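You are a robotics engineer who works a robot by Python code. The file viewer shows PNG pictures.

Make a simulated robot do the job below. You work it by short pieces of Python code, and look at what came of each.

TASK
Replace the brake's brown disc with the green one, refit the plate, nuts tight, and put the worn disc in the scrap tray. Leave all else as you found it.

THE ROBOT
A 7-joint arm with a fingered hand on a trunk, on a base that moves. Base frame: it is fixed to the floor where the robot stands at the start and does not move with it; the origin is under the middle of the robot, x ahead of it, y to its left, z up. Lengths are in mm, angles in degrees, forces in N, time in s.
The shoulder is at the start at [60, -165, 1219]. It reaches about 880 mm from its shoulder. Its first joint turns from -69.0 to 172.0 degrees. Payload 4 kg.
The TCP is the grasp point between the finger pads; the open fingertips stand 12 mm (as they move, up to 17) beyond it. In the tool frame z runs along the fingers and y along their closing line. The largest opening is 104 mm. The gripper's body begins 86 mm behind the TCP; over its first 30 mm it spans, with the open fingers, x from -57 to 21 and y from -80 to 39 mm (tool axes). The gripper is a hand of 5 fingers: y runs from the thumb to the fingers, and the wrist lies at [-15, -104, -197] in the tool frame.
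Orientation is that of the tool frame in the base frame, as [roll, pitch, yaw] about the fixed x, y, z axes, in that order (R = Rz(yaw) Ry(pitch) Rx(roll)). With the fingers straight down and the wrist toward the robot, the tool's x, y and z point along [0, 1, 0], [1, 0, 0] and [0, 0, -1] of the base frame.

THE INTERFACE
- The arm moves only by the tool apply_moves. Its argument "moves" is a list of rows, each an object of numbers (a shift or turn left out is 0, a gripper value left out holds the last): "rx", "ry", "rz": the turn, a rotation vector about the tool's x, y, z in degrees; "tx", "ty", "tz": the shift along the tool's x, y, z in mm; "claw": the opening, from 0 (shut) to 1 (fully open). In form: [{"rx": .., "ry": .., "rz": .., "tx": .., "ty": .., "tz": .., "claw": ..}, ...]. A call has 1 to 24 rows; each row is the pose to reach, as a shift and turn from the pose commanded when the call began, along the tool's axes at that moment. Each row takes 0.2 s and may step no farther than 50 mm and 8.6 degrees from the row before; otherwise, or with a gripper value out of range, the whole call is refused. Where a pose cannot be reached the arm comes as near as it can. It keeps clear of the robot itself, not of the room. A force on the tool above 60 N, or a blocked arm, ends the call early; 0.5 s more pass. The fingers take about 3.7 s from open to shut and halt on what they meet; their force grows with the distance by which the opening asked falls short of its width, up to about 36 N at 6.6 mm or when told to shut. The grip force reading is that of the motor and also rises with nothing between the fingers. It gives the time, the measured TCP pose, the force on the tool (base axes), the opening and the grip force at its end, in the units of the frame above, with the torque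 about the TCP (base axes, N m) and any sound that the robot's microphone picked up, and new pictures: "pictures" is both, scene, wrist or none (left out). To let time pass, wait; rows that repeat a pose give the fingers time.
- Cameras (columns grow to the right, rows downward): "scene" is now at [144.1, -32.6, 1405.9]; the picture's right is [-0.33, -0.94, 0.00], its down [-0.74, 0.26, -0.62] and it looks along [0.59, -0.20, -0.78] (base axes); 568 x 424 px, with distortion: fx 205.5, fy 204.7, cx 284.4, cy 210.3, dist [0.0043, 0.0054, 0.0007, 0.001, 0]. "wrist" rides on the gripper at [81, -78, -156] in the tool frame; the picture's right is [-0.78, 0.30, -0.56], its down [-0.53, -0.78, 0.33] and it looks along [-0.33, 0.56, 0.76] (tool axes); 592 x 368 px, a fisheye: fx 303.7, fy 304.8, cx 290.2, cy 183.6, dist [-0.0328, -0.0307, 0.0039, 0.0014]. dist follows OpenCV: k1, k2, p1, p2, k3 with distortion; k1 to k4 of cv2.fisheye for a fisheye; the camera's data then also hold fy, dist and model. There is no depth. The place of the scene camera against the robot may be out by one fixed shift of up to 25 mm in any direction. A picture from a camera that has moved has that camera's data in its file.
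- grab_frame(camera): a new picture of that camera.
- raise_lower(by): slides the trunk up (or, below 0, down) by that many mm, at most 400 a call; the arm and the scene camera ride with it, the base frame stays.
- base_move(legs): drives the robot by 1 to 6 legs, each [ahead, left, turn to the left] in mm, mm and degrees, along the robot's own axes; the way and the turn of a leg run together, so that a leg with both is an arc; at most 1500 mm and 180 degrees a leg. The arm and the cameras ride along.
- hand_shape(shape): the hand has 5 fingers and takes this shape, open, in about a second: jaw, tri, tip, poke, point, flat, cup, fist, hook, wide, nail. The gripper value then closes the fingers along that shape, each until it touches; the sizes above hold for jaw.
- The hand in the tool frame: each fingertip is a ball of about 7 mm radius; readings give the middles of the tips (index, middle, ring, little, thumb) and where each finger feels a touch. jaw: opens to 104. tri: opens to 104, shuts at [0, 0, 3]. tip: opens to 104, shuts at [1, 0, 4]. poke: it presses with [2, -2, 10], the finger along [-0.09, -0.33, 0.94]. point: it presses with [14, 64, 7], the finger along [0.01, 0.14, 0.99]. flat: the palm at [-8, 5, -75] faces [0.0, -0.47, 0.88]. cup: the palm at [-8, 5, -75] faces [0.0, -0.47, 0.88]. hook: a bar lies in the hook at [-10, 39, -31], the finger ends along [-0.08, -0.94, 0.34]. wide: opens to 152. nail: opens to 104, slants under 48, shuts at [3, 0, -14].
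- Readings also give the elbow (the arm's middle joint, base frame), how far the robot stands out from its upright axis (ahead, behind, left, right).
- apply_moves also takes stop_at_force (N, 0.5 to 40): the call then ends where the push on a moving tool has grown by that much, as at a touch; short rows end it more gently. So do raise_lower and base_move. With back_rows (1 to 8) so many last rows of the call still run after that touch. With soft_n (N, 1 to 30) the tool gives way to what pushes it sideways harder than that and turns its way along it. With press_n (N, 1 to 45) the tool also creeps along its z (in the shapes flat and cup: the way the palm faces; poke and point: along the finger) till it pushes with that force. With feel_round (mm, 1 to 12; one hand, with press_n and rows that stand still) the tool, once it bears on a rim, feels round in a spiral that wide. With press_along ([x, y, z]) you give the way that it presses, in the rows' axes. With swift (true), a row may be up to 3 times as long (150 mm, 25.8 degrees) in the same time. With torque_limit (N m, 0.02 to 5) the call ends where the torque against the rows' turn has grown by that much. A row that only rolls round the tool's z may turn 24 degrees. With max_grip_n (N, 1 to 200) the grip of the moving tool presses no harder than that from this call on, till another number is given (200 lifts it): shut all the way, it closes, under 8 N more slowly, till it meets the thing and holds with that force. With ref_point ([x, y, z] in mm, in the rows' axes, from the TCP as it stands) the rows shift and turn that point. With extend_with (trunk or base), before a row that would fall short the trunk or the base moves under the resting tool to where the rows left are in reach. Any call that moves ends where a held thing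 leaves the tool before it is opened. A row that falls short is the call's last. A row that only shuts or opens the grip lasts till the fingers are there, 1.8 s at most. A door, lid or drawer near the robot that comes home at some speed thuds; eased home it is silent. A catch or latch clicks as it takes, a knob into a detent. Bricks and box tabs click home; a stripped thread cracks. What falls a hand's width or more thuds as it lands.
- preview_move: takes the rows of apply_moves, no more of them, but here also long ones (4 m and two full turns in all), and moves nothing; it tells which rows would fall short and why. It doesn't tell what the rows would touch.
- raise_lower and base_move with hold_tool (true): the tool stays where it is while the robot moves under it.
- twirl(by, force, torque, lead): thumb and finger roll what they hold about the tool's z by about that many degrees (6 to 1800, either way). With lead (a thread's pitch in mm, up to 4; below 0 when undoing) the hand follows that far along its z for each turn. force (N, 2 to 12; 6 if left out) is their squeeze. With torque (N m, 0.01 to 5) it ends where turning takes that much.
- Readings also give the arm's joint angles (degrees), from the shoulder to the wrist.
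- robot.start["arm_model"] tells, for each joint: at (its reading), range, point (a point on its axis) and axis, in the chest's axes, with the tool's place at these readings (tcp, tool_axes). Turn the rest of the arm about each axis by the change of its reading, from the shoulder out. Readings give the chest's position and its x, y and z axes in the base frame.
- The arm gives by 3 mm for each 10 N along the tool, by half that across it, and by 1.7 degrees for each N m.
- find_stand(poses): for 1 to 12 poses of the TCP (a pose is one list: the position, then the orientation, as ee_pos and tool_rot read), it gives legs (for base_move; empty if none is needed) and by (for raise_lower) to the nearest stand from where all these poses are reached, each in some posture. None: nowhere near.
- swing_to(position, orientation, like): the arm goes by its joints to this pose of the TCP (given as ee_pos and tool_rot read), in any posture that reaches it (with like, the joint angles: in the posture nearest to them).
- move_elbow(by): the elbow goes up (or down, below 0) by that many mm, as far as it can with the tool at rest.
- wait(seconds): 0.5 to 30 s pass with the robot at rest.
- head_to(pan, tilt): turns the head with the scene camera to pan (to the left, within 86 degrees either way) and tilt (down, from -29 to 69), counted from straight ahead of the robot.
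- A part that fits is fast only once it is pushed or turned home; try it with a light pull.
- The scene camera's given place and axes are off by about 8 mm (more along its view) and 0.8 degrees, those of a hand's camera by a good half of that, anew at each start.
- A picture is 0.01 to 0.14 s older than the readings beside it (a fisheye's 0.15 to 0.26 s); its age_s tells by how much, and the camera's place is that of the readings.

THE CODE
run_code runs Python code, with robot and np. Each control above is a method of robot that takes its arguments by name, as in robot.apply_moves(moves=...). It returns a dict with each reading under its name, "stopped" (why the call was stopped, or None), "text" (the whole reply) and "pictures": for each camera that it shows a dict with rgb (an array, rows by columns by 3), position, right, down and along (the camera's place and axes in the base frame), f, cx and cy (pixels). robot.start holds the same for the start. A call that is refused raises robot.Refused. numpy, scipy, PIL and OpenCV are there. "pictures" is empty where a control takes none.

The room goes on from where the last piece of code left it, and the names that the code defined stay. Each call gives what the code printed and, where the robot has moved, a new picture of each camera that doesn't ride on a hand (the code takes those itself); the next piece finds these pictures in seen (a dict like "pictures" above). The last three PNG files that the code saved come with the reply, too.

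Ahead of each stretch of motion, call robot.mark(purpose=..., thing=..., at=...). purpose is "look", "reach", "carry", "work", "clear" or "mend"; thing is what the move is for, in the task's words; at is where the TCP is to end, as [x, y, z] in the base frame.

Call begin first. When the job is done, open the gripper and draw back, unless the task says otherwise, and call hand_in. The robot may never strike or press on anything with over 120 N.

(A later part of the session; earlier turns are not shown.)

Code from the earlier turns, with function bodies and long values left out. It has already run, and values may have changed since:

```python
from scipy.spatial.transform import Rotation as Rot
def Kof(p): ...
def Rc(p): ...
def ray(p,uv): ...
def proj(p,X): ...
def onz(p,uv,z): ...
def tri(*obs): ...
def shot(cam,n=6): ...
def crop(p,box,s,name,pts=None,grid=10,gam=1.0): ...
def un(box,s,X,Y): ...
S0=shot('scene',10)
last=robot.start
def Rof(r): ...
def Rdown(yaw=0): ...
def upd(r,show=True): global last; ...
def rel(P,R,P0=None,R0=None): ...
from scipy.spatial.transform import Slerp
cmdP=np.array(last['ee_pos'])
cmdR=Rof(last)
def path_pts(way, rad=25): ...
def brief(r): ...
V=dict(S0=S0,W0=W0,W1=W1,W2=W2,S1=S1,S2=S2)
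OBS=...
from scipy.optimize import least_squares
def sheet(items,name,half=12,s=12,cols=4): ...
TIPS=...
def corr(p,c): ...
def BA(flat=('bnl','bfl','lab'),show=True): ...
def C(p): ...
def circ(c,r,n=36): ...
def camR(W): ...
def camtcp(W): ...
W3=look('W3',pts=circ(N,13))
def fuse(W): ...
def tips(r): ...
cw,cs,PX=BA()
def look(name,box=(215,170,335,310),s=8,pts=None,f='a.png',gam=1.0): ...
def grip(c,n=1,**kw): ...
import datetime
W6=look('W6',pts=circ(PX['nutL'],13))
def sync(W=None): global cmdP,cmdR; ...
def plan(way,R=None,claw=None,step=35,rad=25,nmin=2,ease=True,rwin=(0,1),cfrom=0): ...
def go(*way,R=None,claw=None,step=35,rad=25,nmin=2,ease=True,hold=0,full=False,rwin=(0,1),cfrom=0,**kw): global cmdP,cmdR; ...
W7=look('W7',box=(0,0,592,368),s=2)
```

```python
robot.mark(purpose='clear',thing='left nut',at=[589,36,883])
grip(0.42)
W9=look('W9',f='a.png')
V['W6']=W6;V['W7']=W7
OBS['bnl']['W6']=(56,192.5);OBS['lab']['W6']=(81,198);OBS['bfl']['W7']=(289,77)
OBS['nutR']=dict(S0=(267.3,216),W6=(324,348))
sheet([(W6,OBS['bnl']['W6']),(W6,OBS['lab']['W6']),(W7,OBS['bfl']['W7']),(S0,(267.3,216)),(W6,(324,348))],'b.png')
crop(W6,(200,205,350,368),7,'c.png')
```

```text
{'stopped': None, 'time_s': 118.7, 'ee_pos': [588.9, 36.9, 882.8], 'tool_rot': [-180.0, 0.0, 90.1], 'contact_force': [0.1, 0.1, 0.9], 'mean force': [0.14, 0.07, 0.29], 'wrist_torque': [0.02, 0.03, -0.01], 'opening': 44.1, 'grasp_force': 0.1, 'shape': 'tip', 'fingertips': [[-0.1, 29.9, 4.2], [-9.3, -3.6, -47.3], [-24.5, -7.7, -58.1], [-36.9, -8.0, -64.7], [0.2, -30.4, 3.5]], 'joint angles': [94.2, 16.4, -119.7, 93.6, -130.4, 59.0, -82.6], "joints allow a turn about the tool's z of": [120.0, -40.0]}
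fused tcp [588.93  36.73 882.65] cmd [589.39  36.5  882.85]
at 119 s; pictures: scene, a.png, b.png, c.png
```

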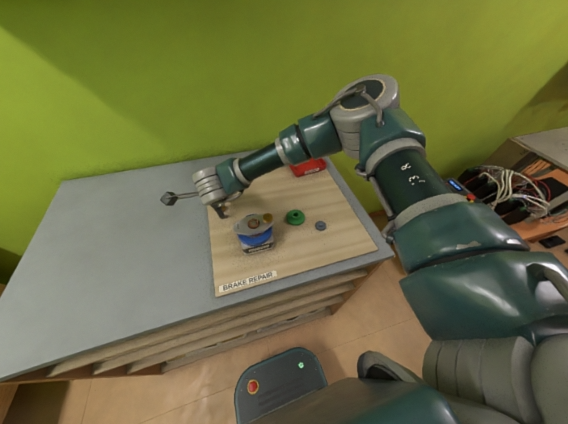

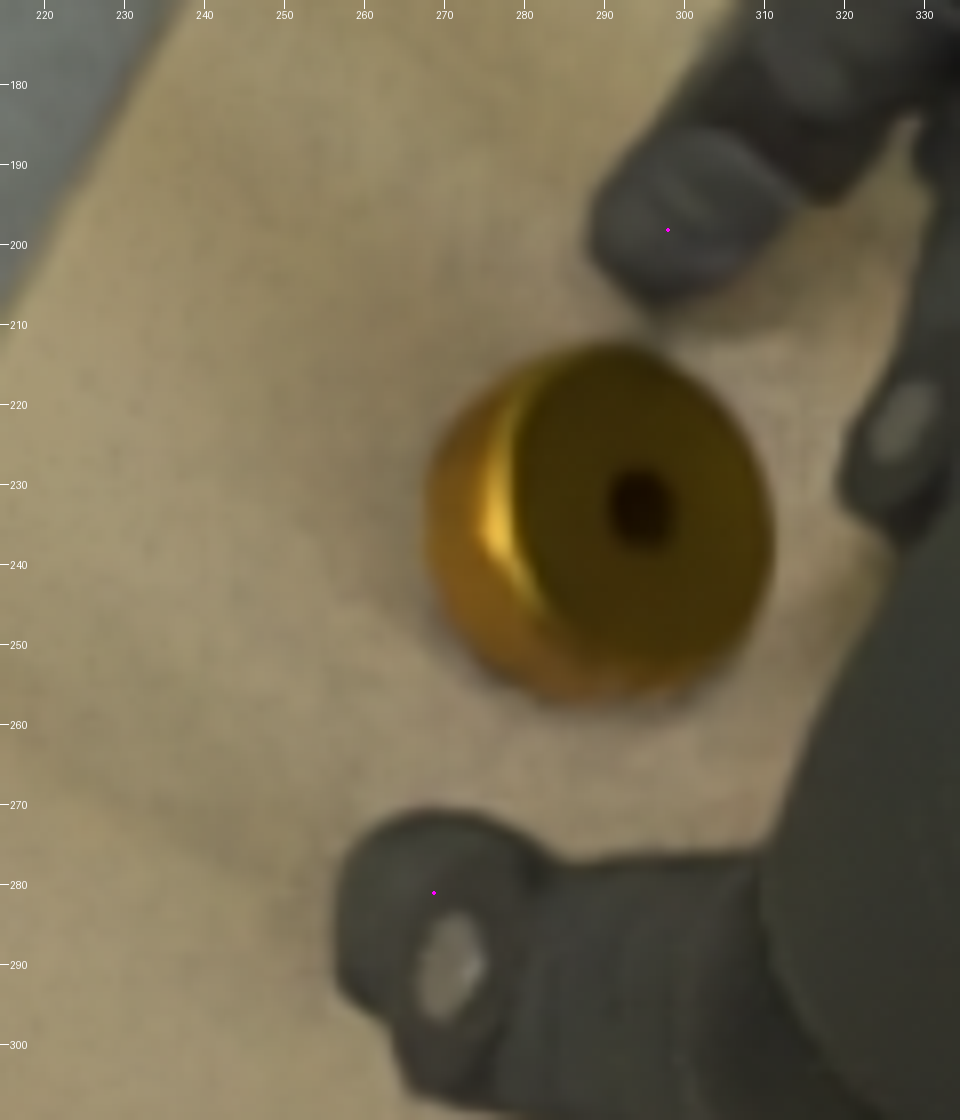

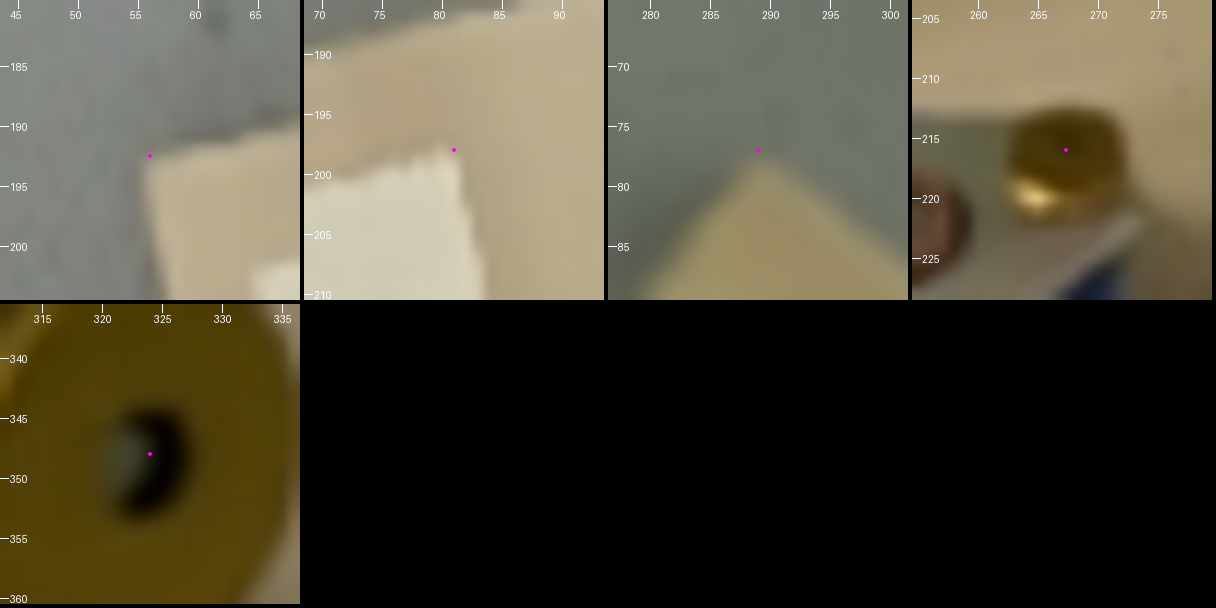

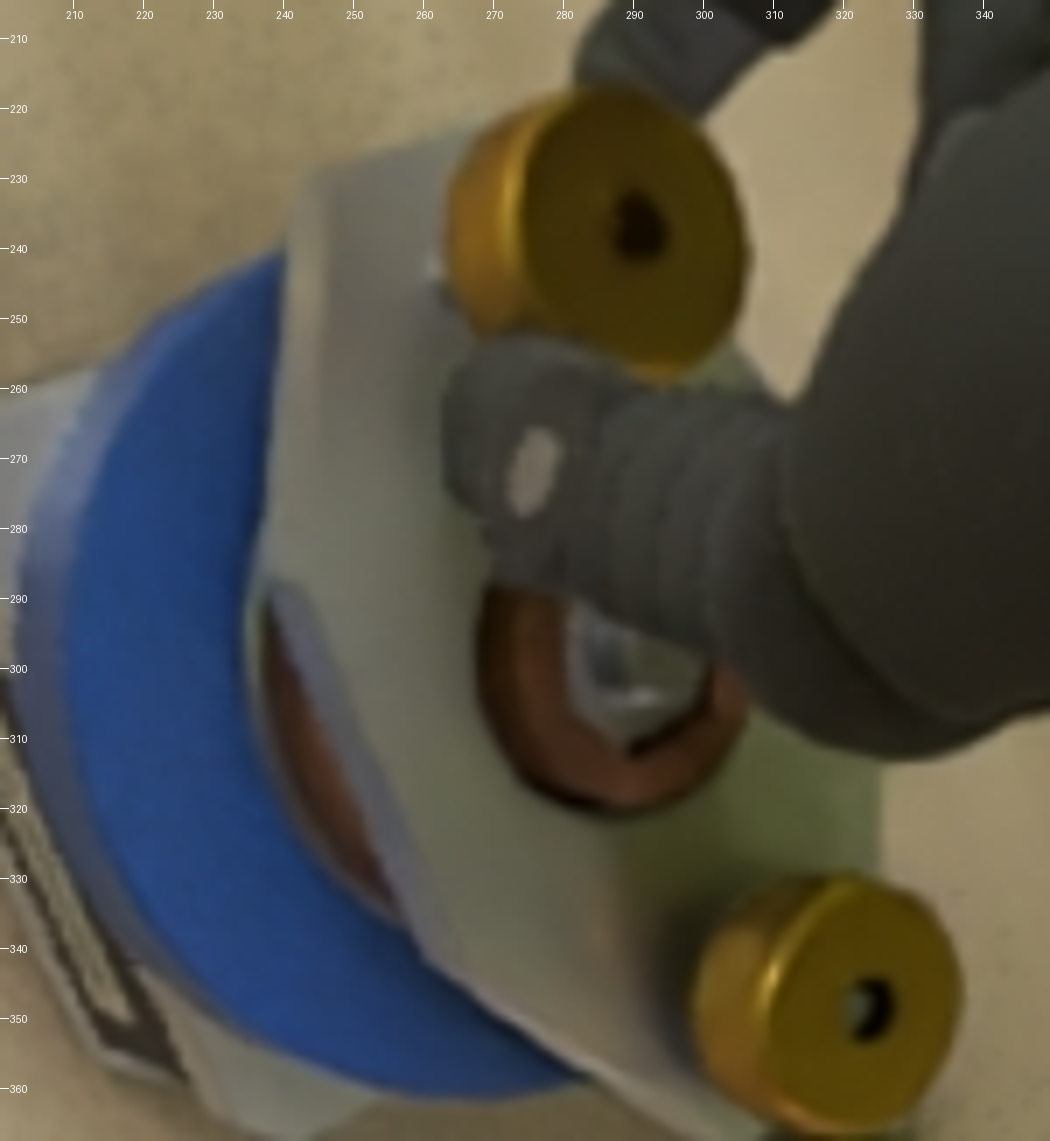

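```python
OBS['nutR']['W6']=(323.6,348.7);OBS['bfl']['W7']=(289.2,77.3)
cw,cs,PX=BA()
NR=PX['nutR'];NL=PX['nutL']
print(onz(C(W6),(323.6,348.7),NL[2]))
NR=onz(C(W6),(323.6,348.7),NL[2])
robot.mark(purpose='reach',thing='right nut',at=[float(NR[0]),float(NR[1]),969])
go([589,36,1005],[NR[0],NR[1],1020],[NR[0],NR[1],992],R=Rdown(),rad=40)
W10=look('W10',box=(185,130,345,320),s=6,pts=circ(NR,13))
```

```text
cost 44.387378159358164 60
cw [ 0.02  2.64  6.64 -0.2   0.14 -0.17] [0.75 0.78 1.81 0.11 0.12 0.26]
cs [ -7.22  10.67 -12.46  -0.63   0.32  -1.12] [3.19 3.06 3.48 0.31 0.31 0.33]
bnl [320.5  88.4 869.4] [1.1 1.1 1.7]
bfl [741.9  75.4 869.3] [2.  1.1 1.7]
lab [343.6  78.6 869. ] [1.1 1.1 1.7]
nutL [448.9  -6.5 970.9] [1.2 1.1 2.4]
pc [438.3   8.6 949.1] [1.6 1.5 4. ]
grey [ 430.1 -246.   881.1] [1.4 2.9 3.1]
nutR [444.1 -84.9 975.3] [2.6 2.  3.9]
[447.53 -87.71 970.94]
{'stopped': None, 'time_s': 122.0, 'ee_pos': [447.1, -88.2, 993.3], 'tool_rot': [179.9, -0.1, 90.0], 'contact_force': [0.1, -0.2, 0.2], 'wrist_torque': [0.0, -0.01, 0.02], 'opening': 44.7, 'grasp_force': 0.0, 'shape': 'tip', 'fingertips': [[-0.1, 29.9, 4.2], [-9.3, -3.6, -47.3], [-25.3, -7.2, -56.4], [-37.2, -8.6, -61.8], [0.2, -30.4, 3.5]], 'joint angles': [111.9, 46.1, -120.1, 135.3, -128.5, 71.0, -81.2], "joints allow a turn about the tool's z of": [290.0, -50.0]}
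fused tcp [446.71 -88.71 993.13] cmd [447.53 -87.71 992.  ]
at 122 s; pictures: scene, a.png
```

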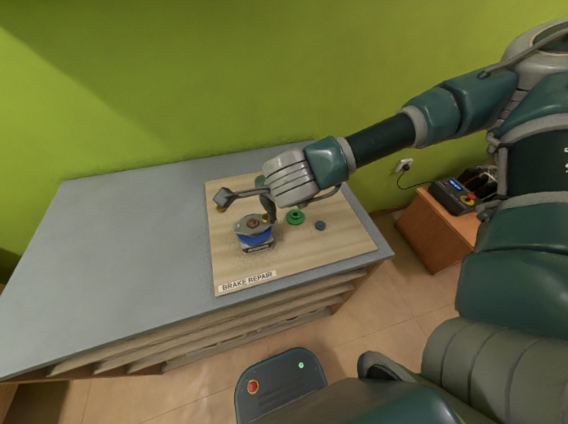

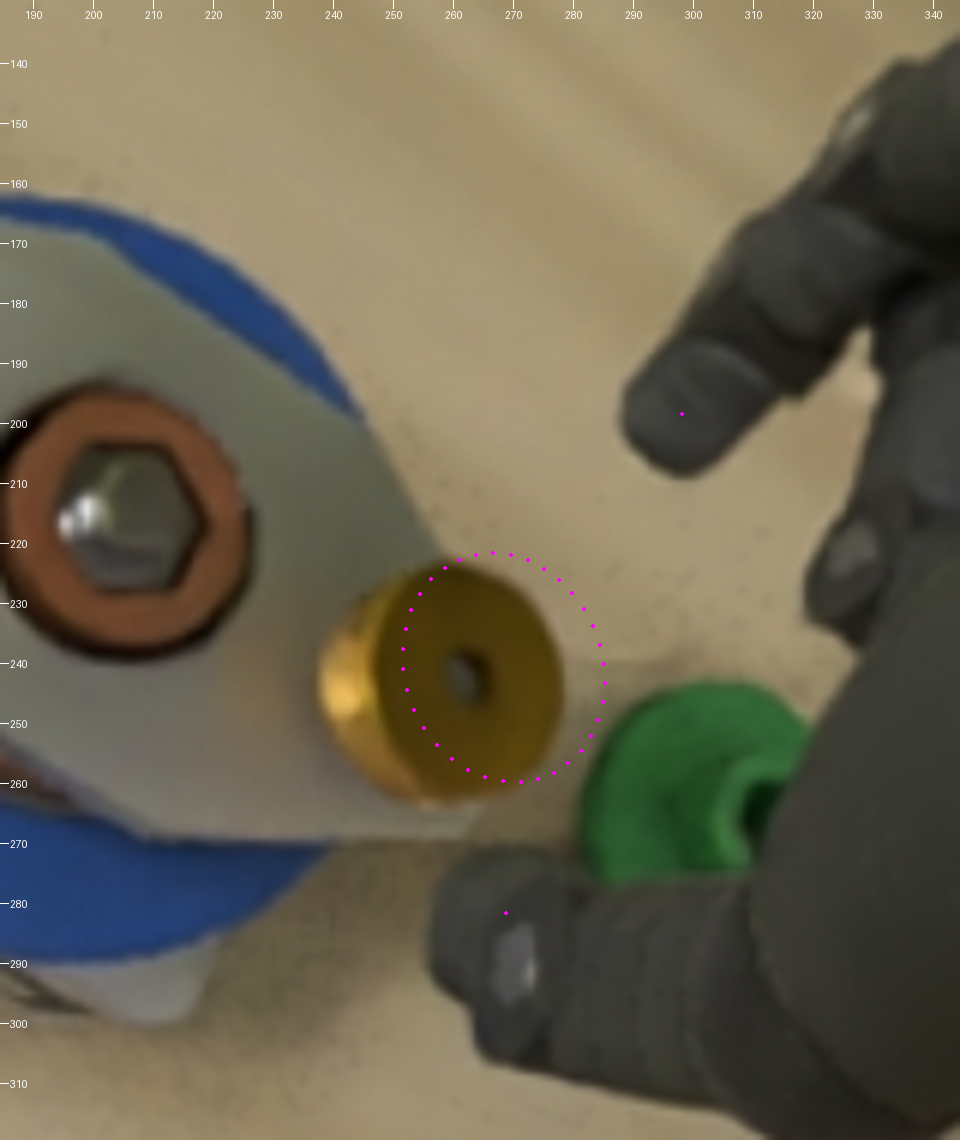

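```python
V['W10']=W10;OBS['nutR']['W10']=(262.7,242.3)
crop(W10,(100,130,300,310),6,'a.png')
crop(W10,(0,0,592,368),2,'b.png',grid=50,pts=proj(C(W10),[PX[k] for k in PX]))
print(onz(C(W10),(262.7,242.3),NL[2]))
cw,cs,PX=BA()
```

```text
[444.18 -83.92 970.94]
cost 50.55190289184458 62
cw [ 0.32  2.74  8.11 -0.18  0.12 -0.1 ] [0.74 0.76 1.63 0.11 0.12 0.25]
cs [-9.64 12.14 -8.76 -0.51  0.42 -1.13] [3.06 2.91 3.12 0.3  0.31 0.32]
bnl [321.5  88.2 869.7] [1.  1.1 1.7]
bfl [741.4  75.  869.6] [1.9 1.1 1.7]
lab [344.6  78.4 869.4] [1.  1.  1.7]
nutL [448.9  -6.1 971.7] [1.2 1.1 2.4]
pc [438.7   8.6 949.5] [1.5 1.5 4. ]
grey [ 430.2 -243.8  882. ] [1.3 2.7 3.1]
nutR [441.6 -81.8 978.8] [1.9 1.5 3.3]
at 122 s; pictures: a.png, b.png
```

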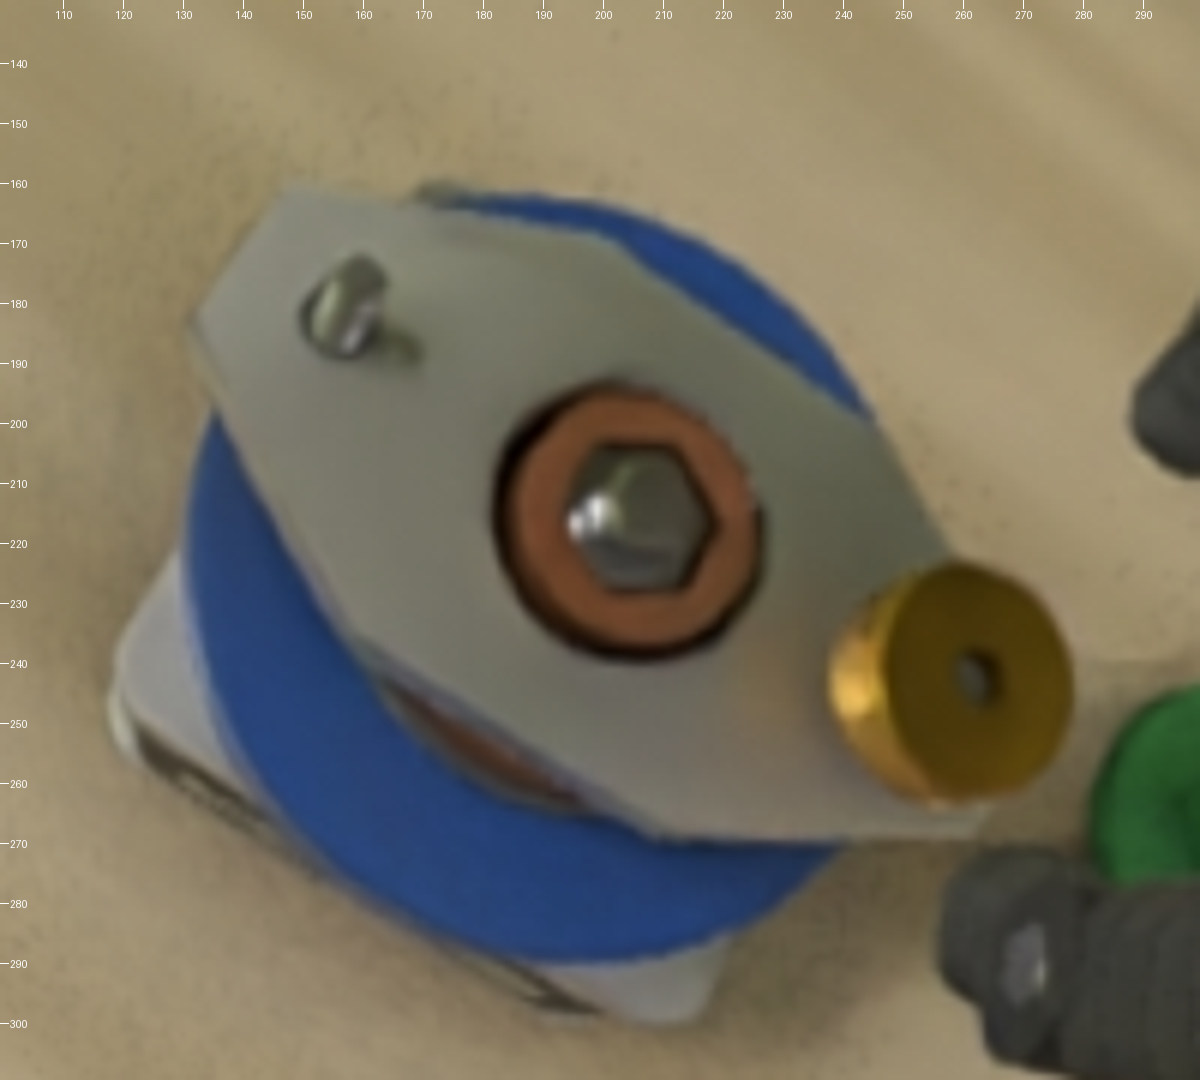

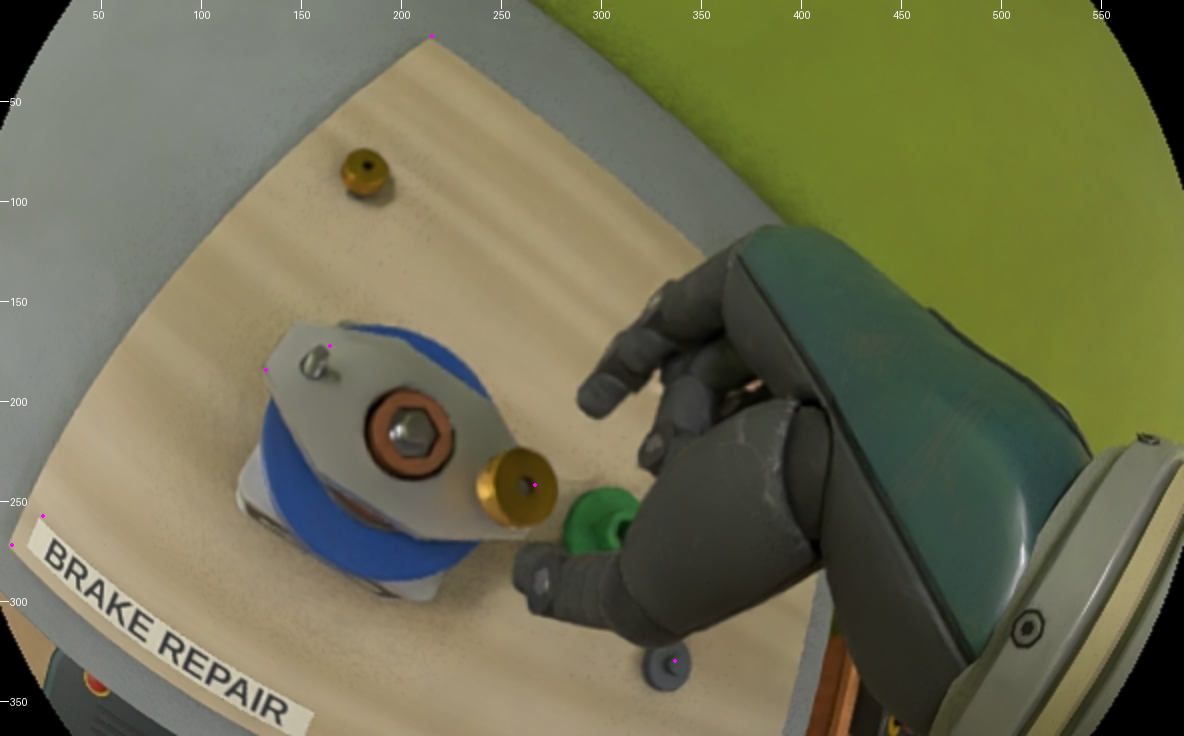

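```python
OBS['bfl']['W10']=(214.6,17.5);OBS['lab']['W10']=(20.3,257.3);OBS['bnl']['W10']=(4.5,272);OBS['grey']['W10']=(334,332)
OBS['nutLb']=dict(W9=(294.7,233.2),W10=(183.2,82.5));V['W9']=W9
sheet([(W10,OBS[k]['W10']) for k in('bfl','lab','bnl','grey','nutLb','nutR')]+[(W9,OBS['nutLb']['W9']),(W9,proj(C(W9),PX['bfl'])[0])],'a.png')
```

```text
at 122 s; pictures: a.png
```

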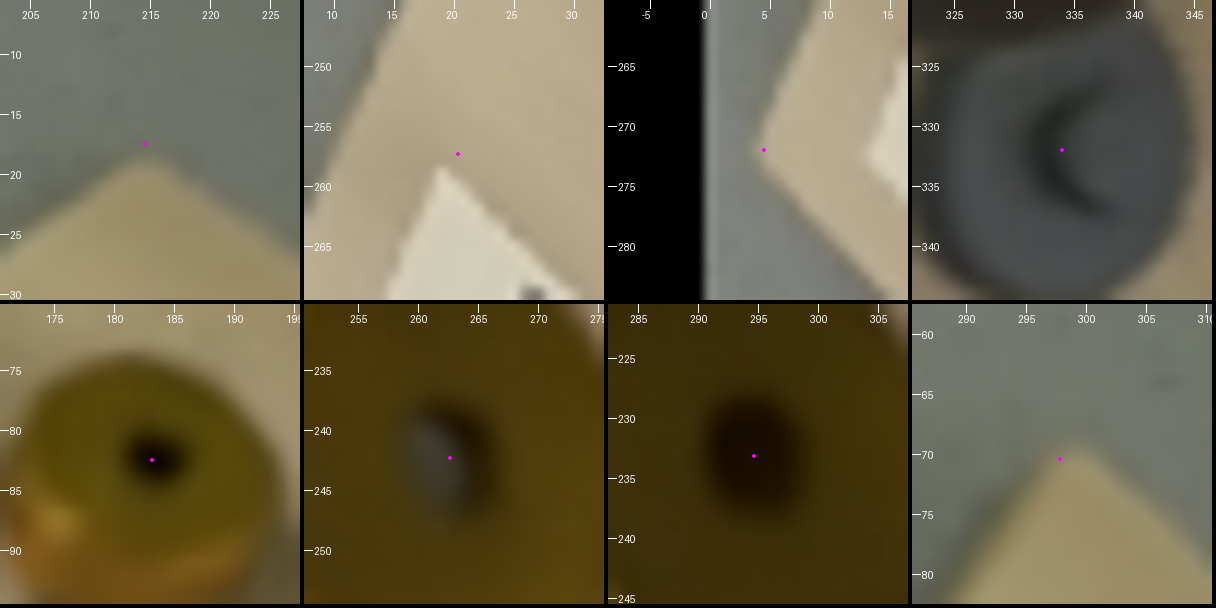

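```python
OBS['lab']['W10']=(19,258);OBS['bnl']['W10']=(3.8,272.3);OBS['grey']['W10']=(334.6,332.6);OBS['nutLb']['W10']=(183.5,82.3);OBS['nutLb']['W9']=(294.4,233.2);OBS['bfl']['W9']=(298.8,68.3);OBS['nutR']['W10']=(262.6,242.6)
def BA(flats=(('bnl','bfl','lab'),('nutL','nutR')),show=True):
    global EV
    names=list(OBS);vs=list(V)
    x0=np.r_[np.zeros(12),np.concatenate([tri(*[(C(V[v]),uv) for v,uv in OBS[k].items()])[0] for k in names]),np.zeros(6*len(vs))]
    n=12+3*len(names)
    def f(x):
        cw,cs=x[:6],x[6:12];X=dict(zip(names,x[12:n].reshape(-1,3)));e=x[n:].reshape(-1,6)
        Cc={v:corr(V[v],(cw if v[0]=='W' else cs)+e[i]) for i,v in enumerate(vs)}
        res=[cw/np.array([3,3,4,.35,.35,.35]),cs/np.array([14,14,16,.6,.6,.6]),(e/np.array([.7,.7,.7,.1,.1,.1])).ravel()]
        for k in names:
            for v,uv in OBS[k].items(): res.append((proj(Cc[v],X[k])[0]-uv)/0.4)
        for v,i,uv,sg in TIPS: res.append((proj(corr(V[v],cw) if v[0]=='W' else Cc[v],tips(V[v]['r'])[i])[0]-uv)/sg)
        for fl in flats:
            z=np.array([X[k][2] for k in fl]);res.append((z-z.mean())/0.4)
        return np.concatenate(res)
    s=least_squares(f,x0,loss='soft_l1',f_scale=2);sd=np.sqrt(np.diag(np.linalg.inv(s.jac.T@s.jac)))
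    EV=dict(zip(vs,s.x[n:].reshape(-1,6)))
    if show:
        print('cost',2*s.cost,len(s.fun)-len(x0));print('cw',s.x[:6].round(2),sd[:6].round(2));print('cs',s.x[6:12].round(2),sd[6:12].round(2))
        for i,k in enumerate(names): print(k,s.x[12+3*i:15+3*i].round(1),sd[12+3*i:15+3*i].round(1))
    return s.x[:6],s.x[6:12],dict(zip(names,s.x[12:n].reshape(-1,3)))
cw,cs,PX=BA()
for v in EV: print(v,EV[v])
def CV(v): return corr(V[v],(cw if v[0]=='W' else cs)+EV[v])
print(onz(C(W10),(262.6,242.6),PX['nutR'][2]), onz(C(W3),(289.8,235.6),PX['nutR'][2]))
```

```text
cost 55.980849128424985 75
cw [ 0.62  2.94  8.91 -0.21  0.09  0.14] [0.76 0.77 1.95 0.13 0.14 0.24]
cs [-8.05 12.53 -9.33 -0.55  0.33 -0.75] [3.09 3.01 3.34 0.32 0.32 0.31]
bnl [321.9  88.8 870. ] [1.2 1.1 1.9]
bfl [741.9  74.1 870. ] [2.  1.2 1.9]
lab [344.9  79.  869.7] [1.2 1.1 1.9]
nutL [448.5  -6.1 971.8] [1.3 1.1 2.4]
pc [438.4   8.7 949.7] [1.7 1.5 4. ]
grey [ 429.  -244.   880.6] [1.4 2.6 3.1]
nutR [445.4 -84.7 971.9] [1.4 1.2 2.4]
nutLb [590.4  34.7 885.9] [1.3 1.  1.9]
S0 [ 0.01  0.02 -0.01 -0.01  0.01 -0.02]
W0 [ 0.26 -0.07  0.05  0.06  0.03 -0.02]
W1 [ 0.14  0.05  0.54 -0.04  0.03  0.03]
W2 [-0.    0.22 -1.9  -0.03 -0.01  0.06]
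S1 [-0.01 -0.07  0.    0.01 -0.    0.  ]
S2 [-0.02  0.08 -0.01 -0.01 -0.   -0.  ]
W3 [-0.6  -0.04 -0.27 -0.04 -0.05  0.04]
W6 [-1.07 -0.08  0.38  0.02 -0.06  0.  ]
W7 [ 0.46 -0.56 -0.19  0.06  0.04  0.02]
W10 [ 0.83 -0.58  0.43  0.08  0.04 -0.09]
W9 [-0.13  0.64  0.41 -0.08 -0.02 -0.02]
[443.99 -83.87 971.88] [449.05  -6.89 971.88]
at 122 s; pictures: none, as the robot has not moved
```

```python
robot.mark(purpose='reach',thing='right nut',at=[446,-84.5,969])
go([446,-84.4,980],[446,-84.4,968.6],stop_at_force=5)
W11=look('W11',pts=circ(PX['nutR'],13))
```

```text
{'stopped': None, 'time_s': 123.4, 'ee_pos': [445.3, -85.3, 968.8], 'tool_rot': [179.9, -0.1, 90.1], 'contact_force': [0.2, -0.5, 0.1], 'wrist_torque': [0.01, -0.03, 0.04], 'opening': 44.7, 'grasp_force': 0.0, 'shape': 'tip', 'fingertips': [[-0.1, 29.9, 4.2], [-9.3, -3.6, -47.3], [-25.3, -7.2, -56.4], [-37.2, -8.6, -61.8], [0.2, -30.4, 3.5]], 'joint angles': [108.1, 44.8, -121.3, 134.8, -133.4, 71.1, -78.5], "joints allow a turn about the tool's z of": [290.0, -50.0]}
fused tcp [445.64 -84.71 968.9 ] cmd [446.  -84.4 968.6]
at 123 s; pictures: scene, a.png
```

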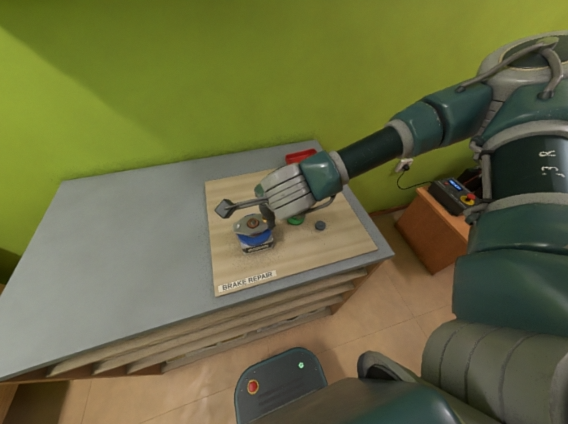

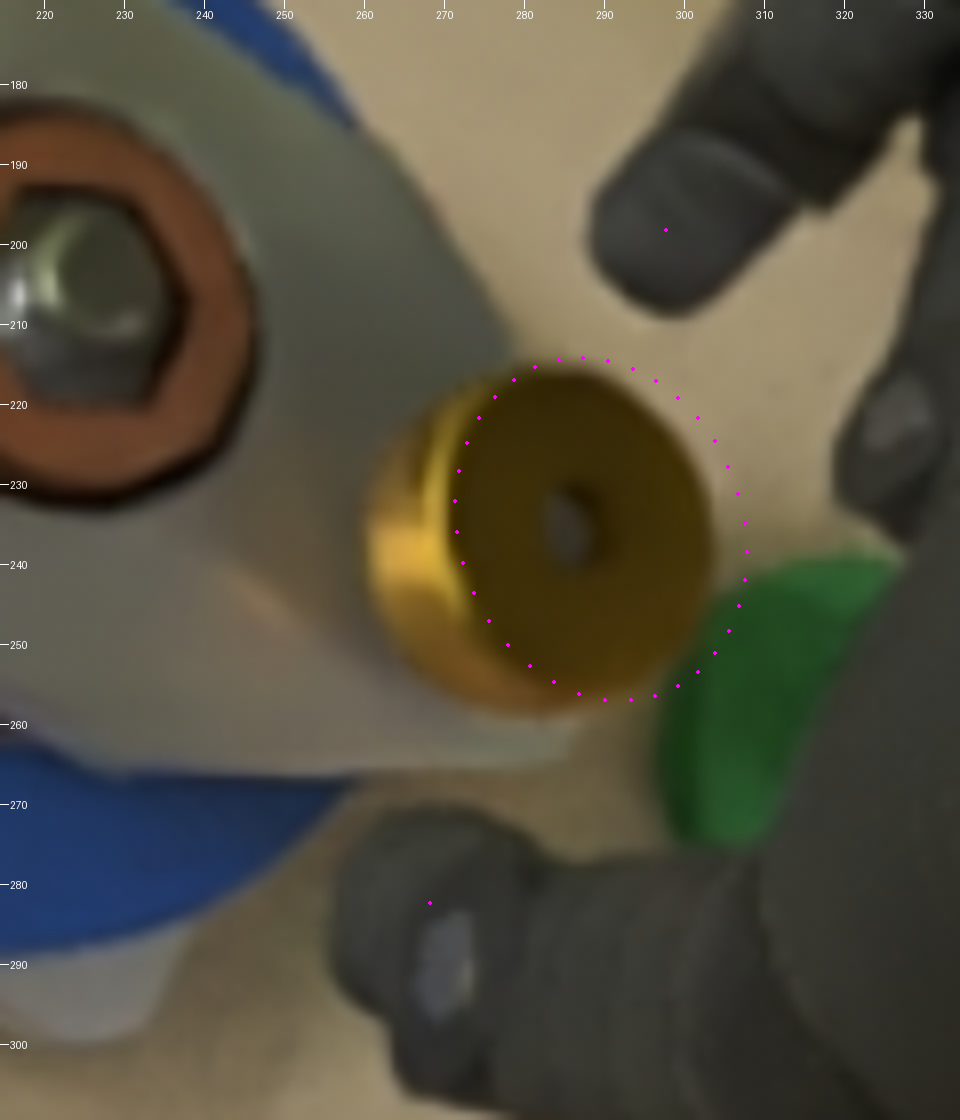

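```python
n=onz(C(W11),(286.6,235.4),971.9);print(n,n-W11['P'])
go([445.6,-82.8,968.6],claw=0.25,nmin=3)
robot.mark(purpose='work',thing='right nut',at=[445.5,-83,978])
r=upd(robot.twirl(by=-1800,force=8,lead=-1.0))
W12=look('W12',pts=circ(PX['nutR'],13))
crop(W12,(0,0,592,368),2,'b.png',grid=50,pts=proj(C(W12),[PX[k] for k in PX]))
```

```text
[444.17 -82.33 971.9 ] [-1.47  2.39  3.  ]
{'stopped': None, 'time_s': 125.1, 'ee_pos': [445.5, -85.0, 968.8], 'tool_rot': [179.9, -0.1, 90.0], 'contact_force': [2.2, -1.2, 1.1], 'wrist_torque': [0.0, 0.04, 0.01], 'opening': 23.0, 'grasp_force': 2.2, 'shape': 'tip', 'fingertips': [[0.3, 18.5, 4.5], [-8.7, -4.0, -53.4], [-24.4, -7.3, -62.4], [-35.4, -7.1, -67.5], [0.3, -18.3, 3.3]], 'touch': [[-0.8, 14.2, 4.3], None, None, None, [0.1, -11.9, 2.6]], 'joint angles': [108.9, 44.2, -122.2, 134.8, -133.4, 70.7, -77.7], "joints allow a turn about the tool's z of": [290.0, -50.0]}
time_s: 191.3
ee_pos: [446.2, -85.2, 972.8]
tool_rot: [179.9, 0.7, 120.4]
contact_force: [0.0, 0.3, 0.0]
mean force: [0.42, 0.61, -0.46]
wrist_torque: [0.0, -0.03, 0.01]
opening: 28.6
grasp_force: 0.0
shape: tip
fingertips: [[-0.3, 22.9, 5.0], [-9.1, -3.8, -48.4], [-25.4, -6.8, -57.0], [-37.1, -7.8, -62.8], [-1.0, -23.9, 2.4]]
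joint angles: [105.7, 55.5, -118.0, 132.2, -127.4, 50.6, -118.9]
elbow: [264.0, -436.5, 1268.2]
trunk travel left (down, up): [-714.0, 196.0]
robot x, y, heading: [-2.8, 2.9, -0.2]
stands out: [498.0, 240.0, 240.0, 511.0]
chest position: [2.7, -4.3, 1218.6]
chest axes: [[1.0, 0.0, -0.0021], [0.0, 1.0, 0.0027], [0.0021, -0.0027, 1.0]]
head pan, tilt: [-19.1, 51.6]
fingers rolled: -930.0
strokes: 6
fused tcp [447.13 -84.79 973.18] cmd [445.6 -82.8 968.6]
at 191 s; pictures: scene, a.png, b.png
```

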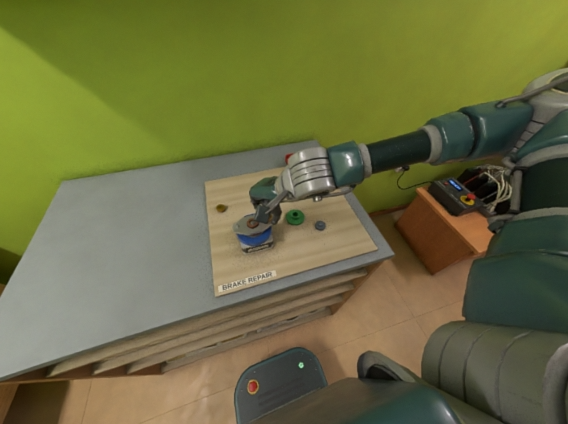

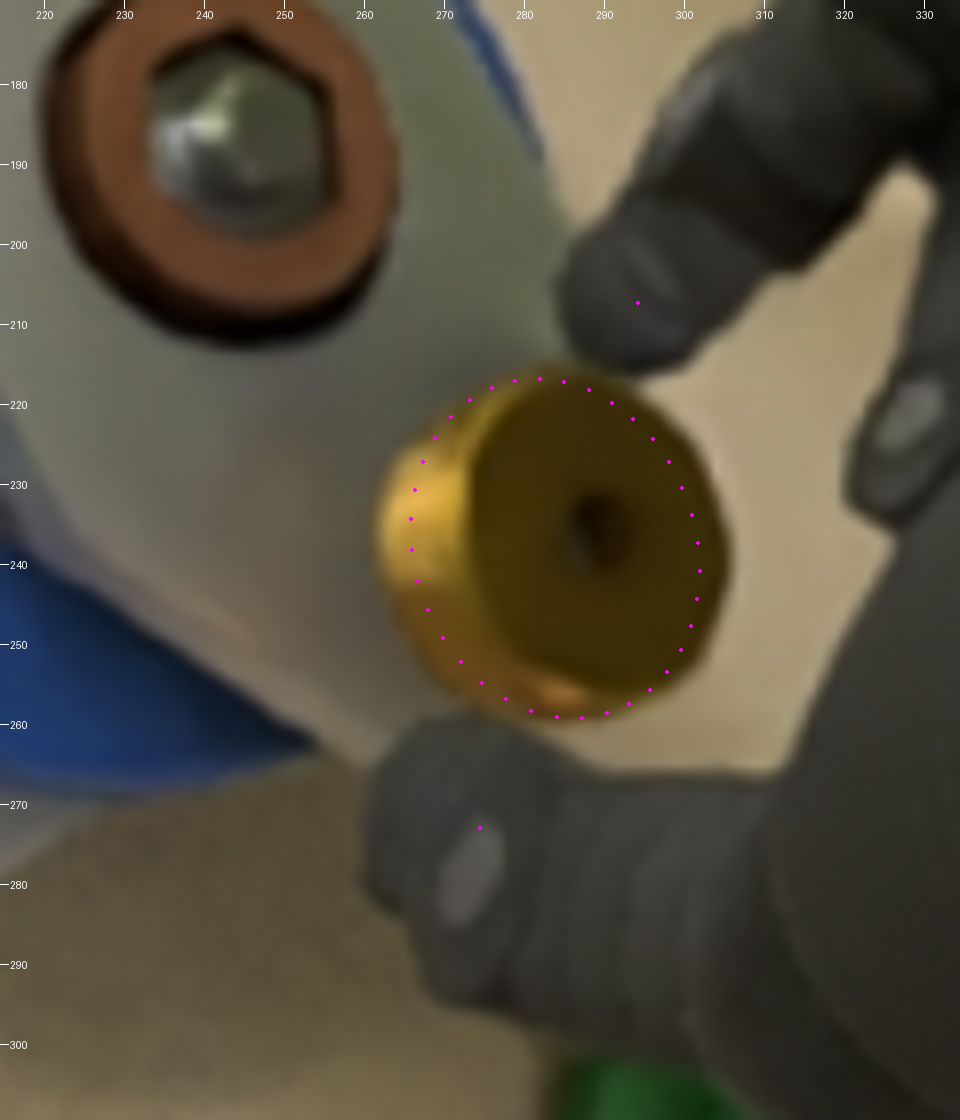

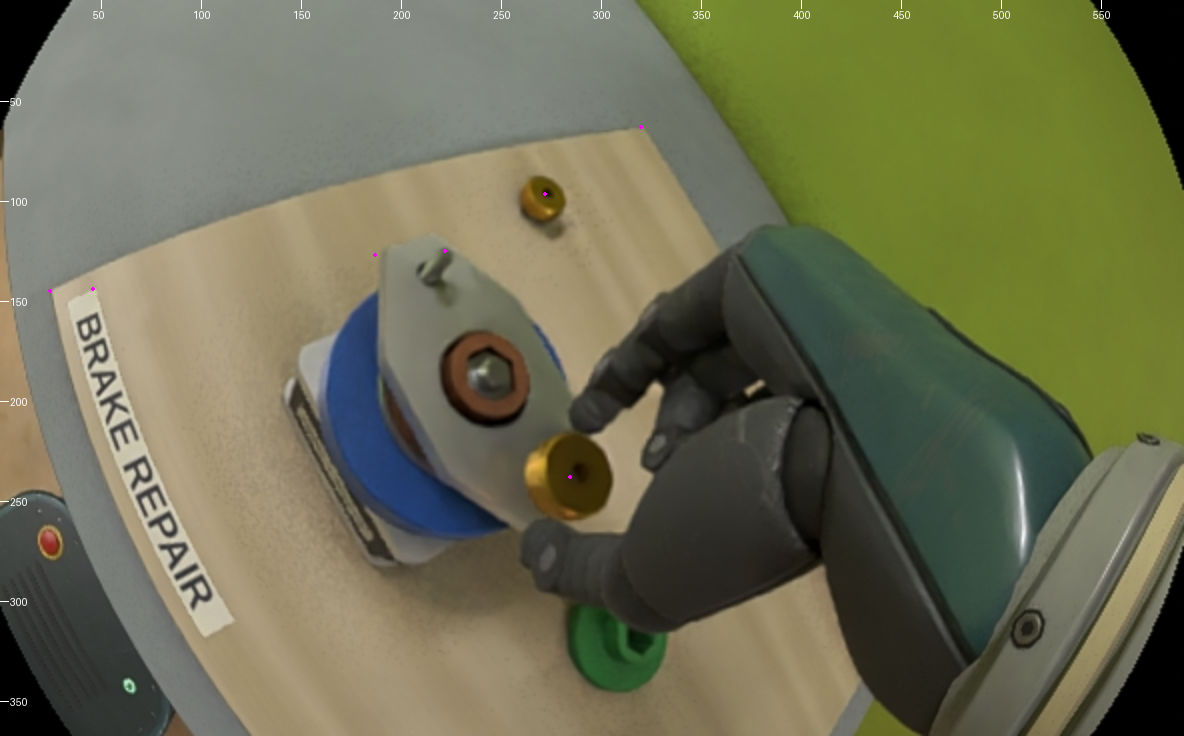

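```python
r=upd(robot.twirl(by=-1080,force=8,lead=-1.0))
W13=look('W13',pts=circ(PX['nutR'],13))
crop(W13,(0,0,592,368),2,'b.png',grid=50,pts=proj(C(W13),[PX[k] for k in PX]))
```

```text
time_s: 242.7
ee_pos: [447.1, -85.2, 979.7]
tool_rot: [-179.6, 1.2, 120.3]
contact_force: [-0.3, 0.0, -0.4]
wrist_torque: [-0.02, 0.01, -0.02]
opening: 21.3
grasp_force: 8.1
shape: tip
fingertips: [[-0.1, 18.3, 4.0], [-8.2, -2.0, -59.2], [-23.9, -3.8, -66.9], [-37.2, -6.2, -70.6], [-0.2, -18.4, 3.2]]
touch: [[1.7, 14.0, 3.8], -, -, -, [-1.1, -13.3, 3.1]]
joint angles: [107.4, 55.1, -118.3, 132.2, -125.8, 51.2, -119.3]
elbow: [261.1, -432.1, 1270.7]
trunk travel left (down, up): [-714.0, 196.0]
robot x, y, heading: [-2.8, 2.9, -0.2]
stands out: [499.0, 240.0, 240.0, 510.0]
chest position: [2.7, -4.3, 1218.6]
chest axes: [[1.0, 0.0, -0.0022], [0.0, 1.0, 0.0027], [0.0022, -0.0027, 1.0]]
head pan, tilt: [-19.1, 51.6]
fingers rolled: -720.0
strokes: 5
stopped: it has come off its thread and is still held
fused tcp [447.44 -85.05 979.47] cmd [445.6 -82.8 968.6]
at 243 s; pictures: scene, a.png, b.png
```

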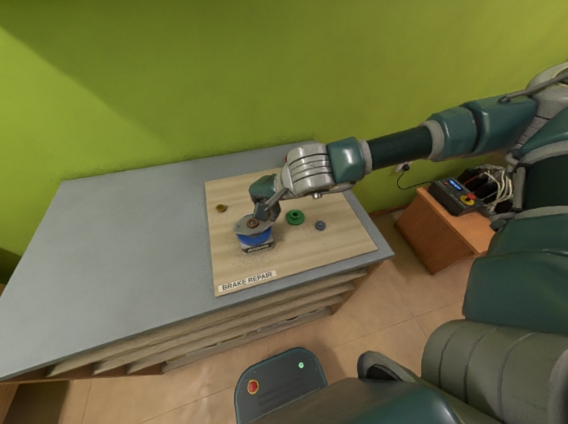

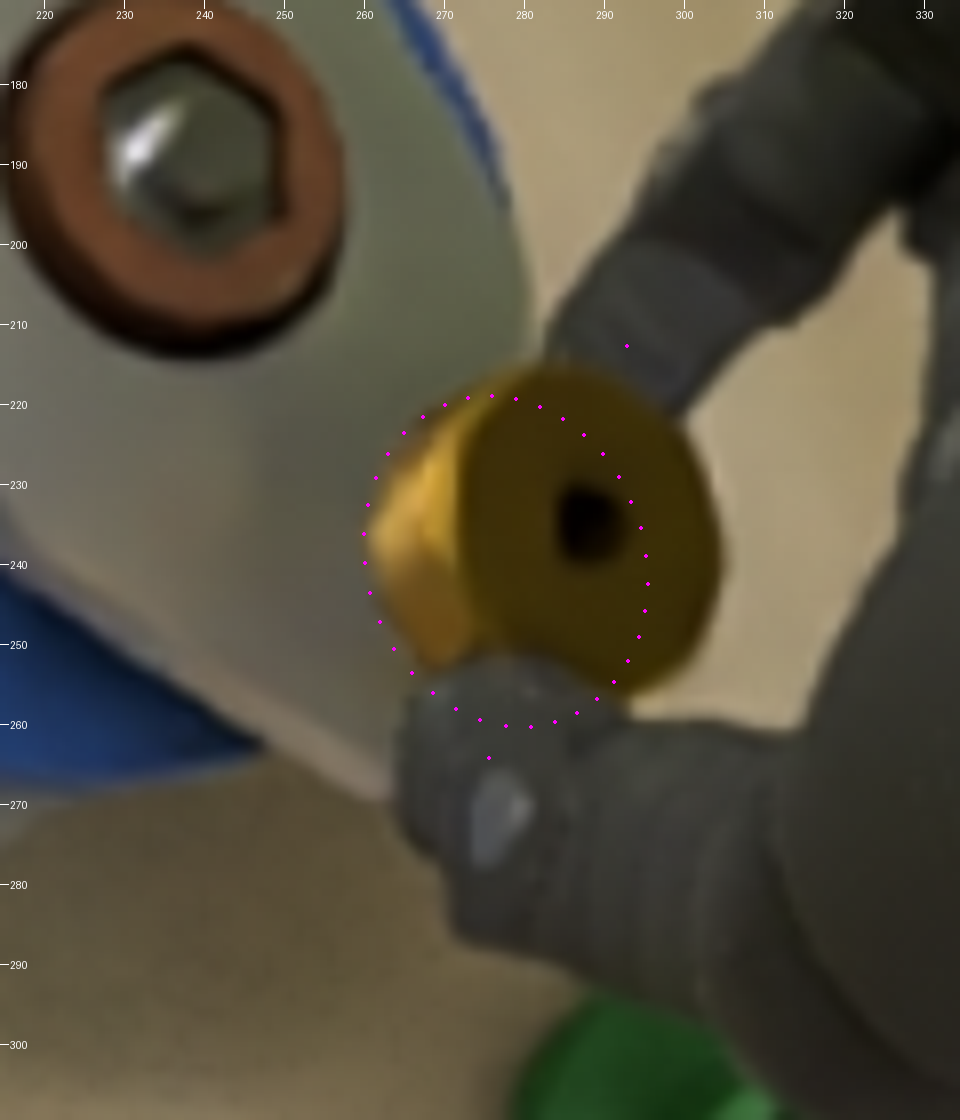

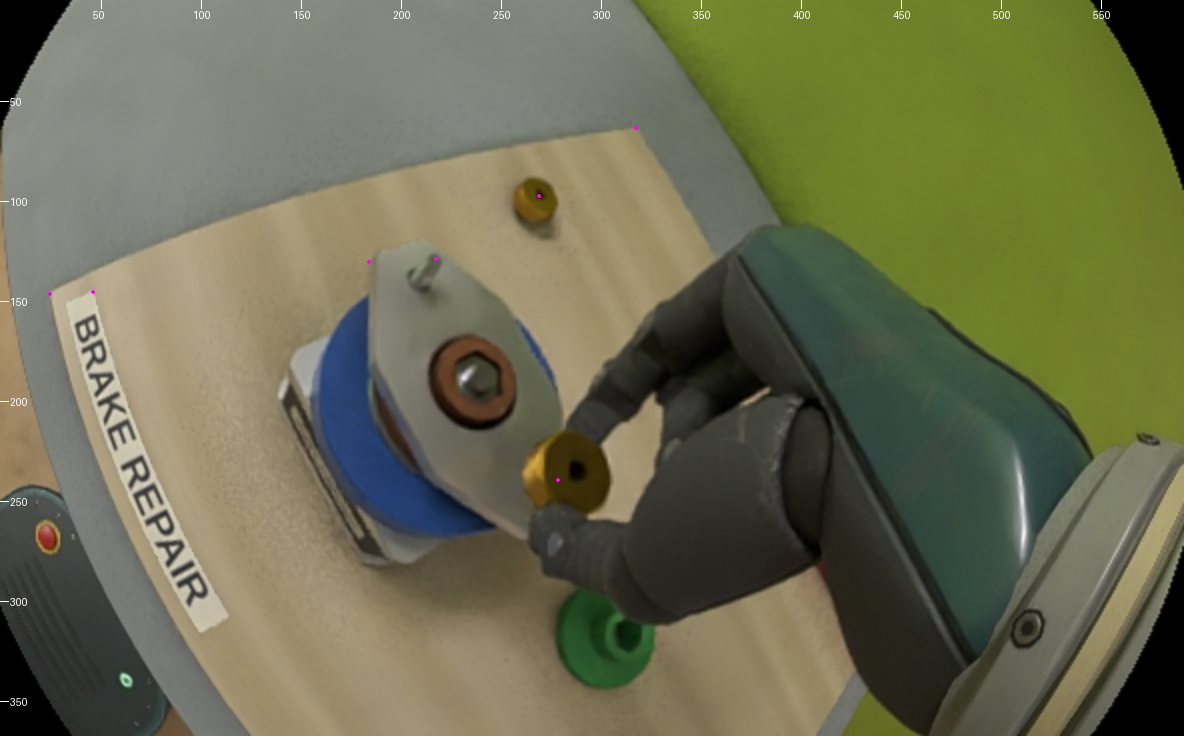

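```python
sync(W13)
robot.mark(purpose='carry',thing='right nut',at=[592,-15,882])
go([cmdP[0],cmdP[1],1012],[592,-15,1000],[592,-15,892],R=Rdown(),rwin=(0.1,0.85),rad=40,max_grip_n=10)
r=go([592,-15,876],step=3,ease=False,stop_at_force=2)
W14=look('W14',f='a.png')
```

```text
{'stopped': None, 'time_s': 245.5, 'ee_pos': [592.2, -14.1, 892.6], 'tool_rot': [179.8, -0.2, 90.4], 'contact_force': [-0.4, 0.1, -0.2], 'wrist_torque': [-0.01, 0.04, 0.01], 'opening': 21.4, 'grasp_force': 9.9, 'shape': 'tip', 'fingertips': [[-0.2, 17.6, 3.9], [-8.2, -2.0, -59.2], [-23.9, -3.8, -66.9], [-37.2, -6.2, -70.6], [-1.4, -18.0, 2.3]], 'touch': [[1.8, 13.0, 4.2], None, None, None, [-1.0, -12.9, 3.2]], 'joint angles': [92.4, 26.0, -115.6, 97.8, -133.1, 59.5, -88.7], "joints allow a turn about the tool's z of": [140.0, -40.0]}
{'stopped': "stopped in row 5: the force on the tool changed by as much as was asked; the commanded pose now lies on the row's line, as far along as the tool got", 'time_s': 246.9, 'ee_pos': [592.8, -14.6, 884.5], 'tool_rot': [179.8, -0.2, 90.4], 'contact_force': [0.6, 0.1, 0.1], 'wrist_torque': [-0.03, 0.04, 0.02], 'opening': 21.4, 'grasp_force': 10.5, 'shape': 'tip', 'fingertips': [[-0.2, 17.6, 3.9], [-8.2, -2.0, -59.2], [-23.9, -3.8, -66.9], [-37.2, -6.2, -70.6], [-1.4, -18.0, 2.3]], 'touch': [[0.6, 13.0, 4.0], None, None, None, [-1.4, -13.0, 3.1]], 'joint angles': [91.7, 25.9, -115.8, 97.5, -133.9, 59.2, -88.3], "joints allow a turn about the tool's z of": [140.0, -40.0], 'stopped in row 5': "the force on the tool changed by as much as was asked; the commanded pose now lies on the row's line, as far along as the tool got"}
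fused tcp [592.8  -14.35 885.57] cmd [592.8  -14.35 885.57]
at 247 s; pictures: scene, a.png
```

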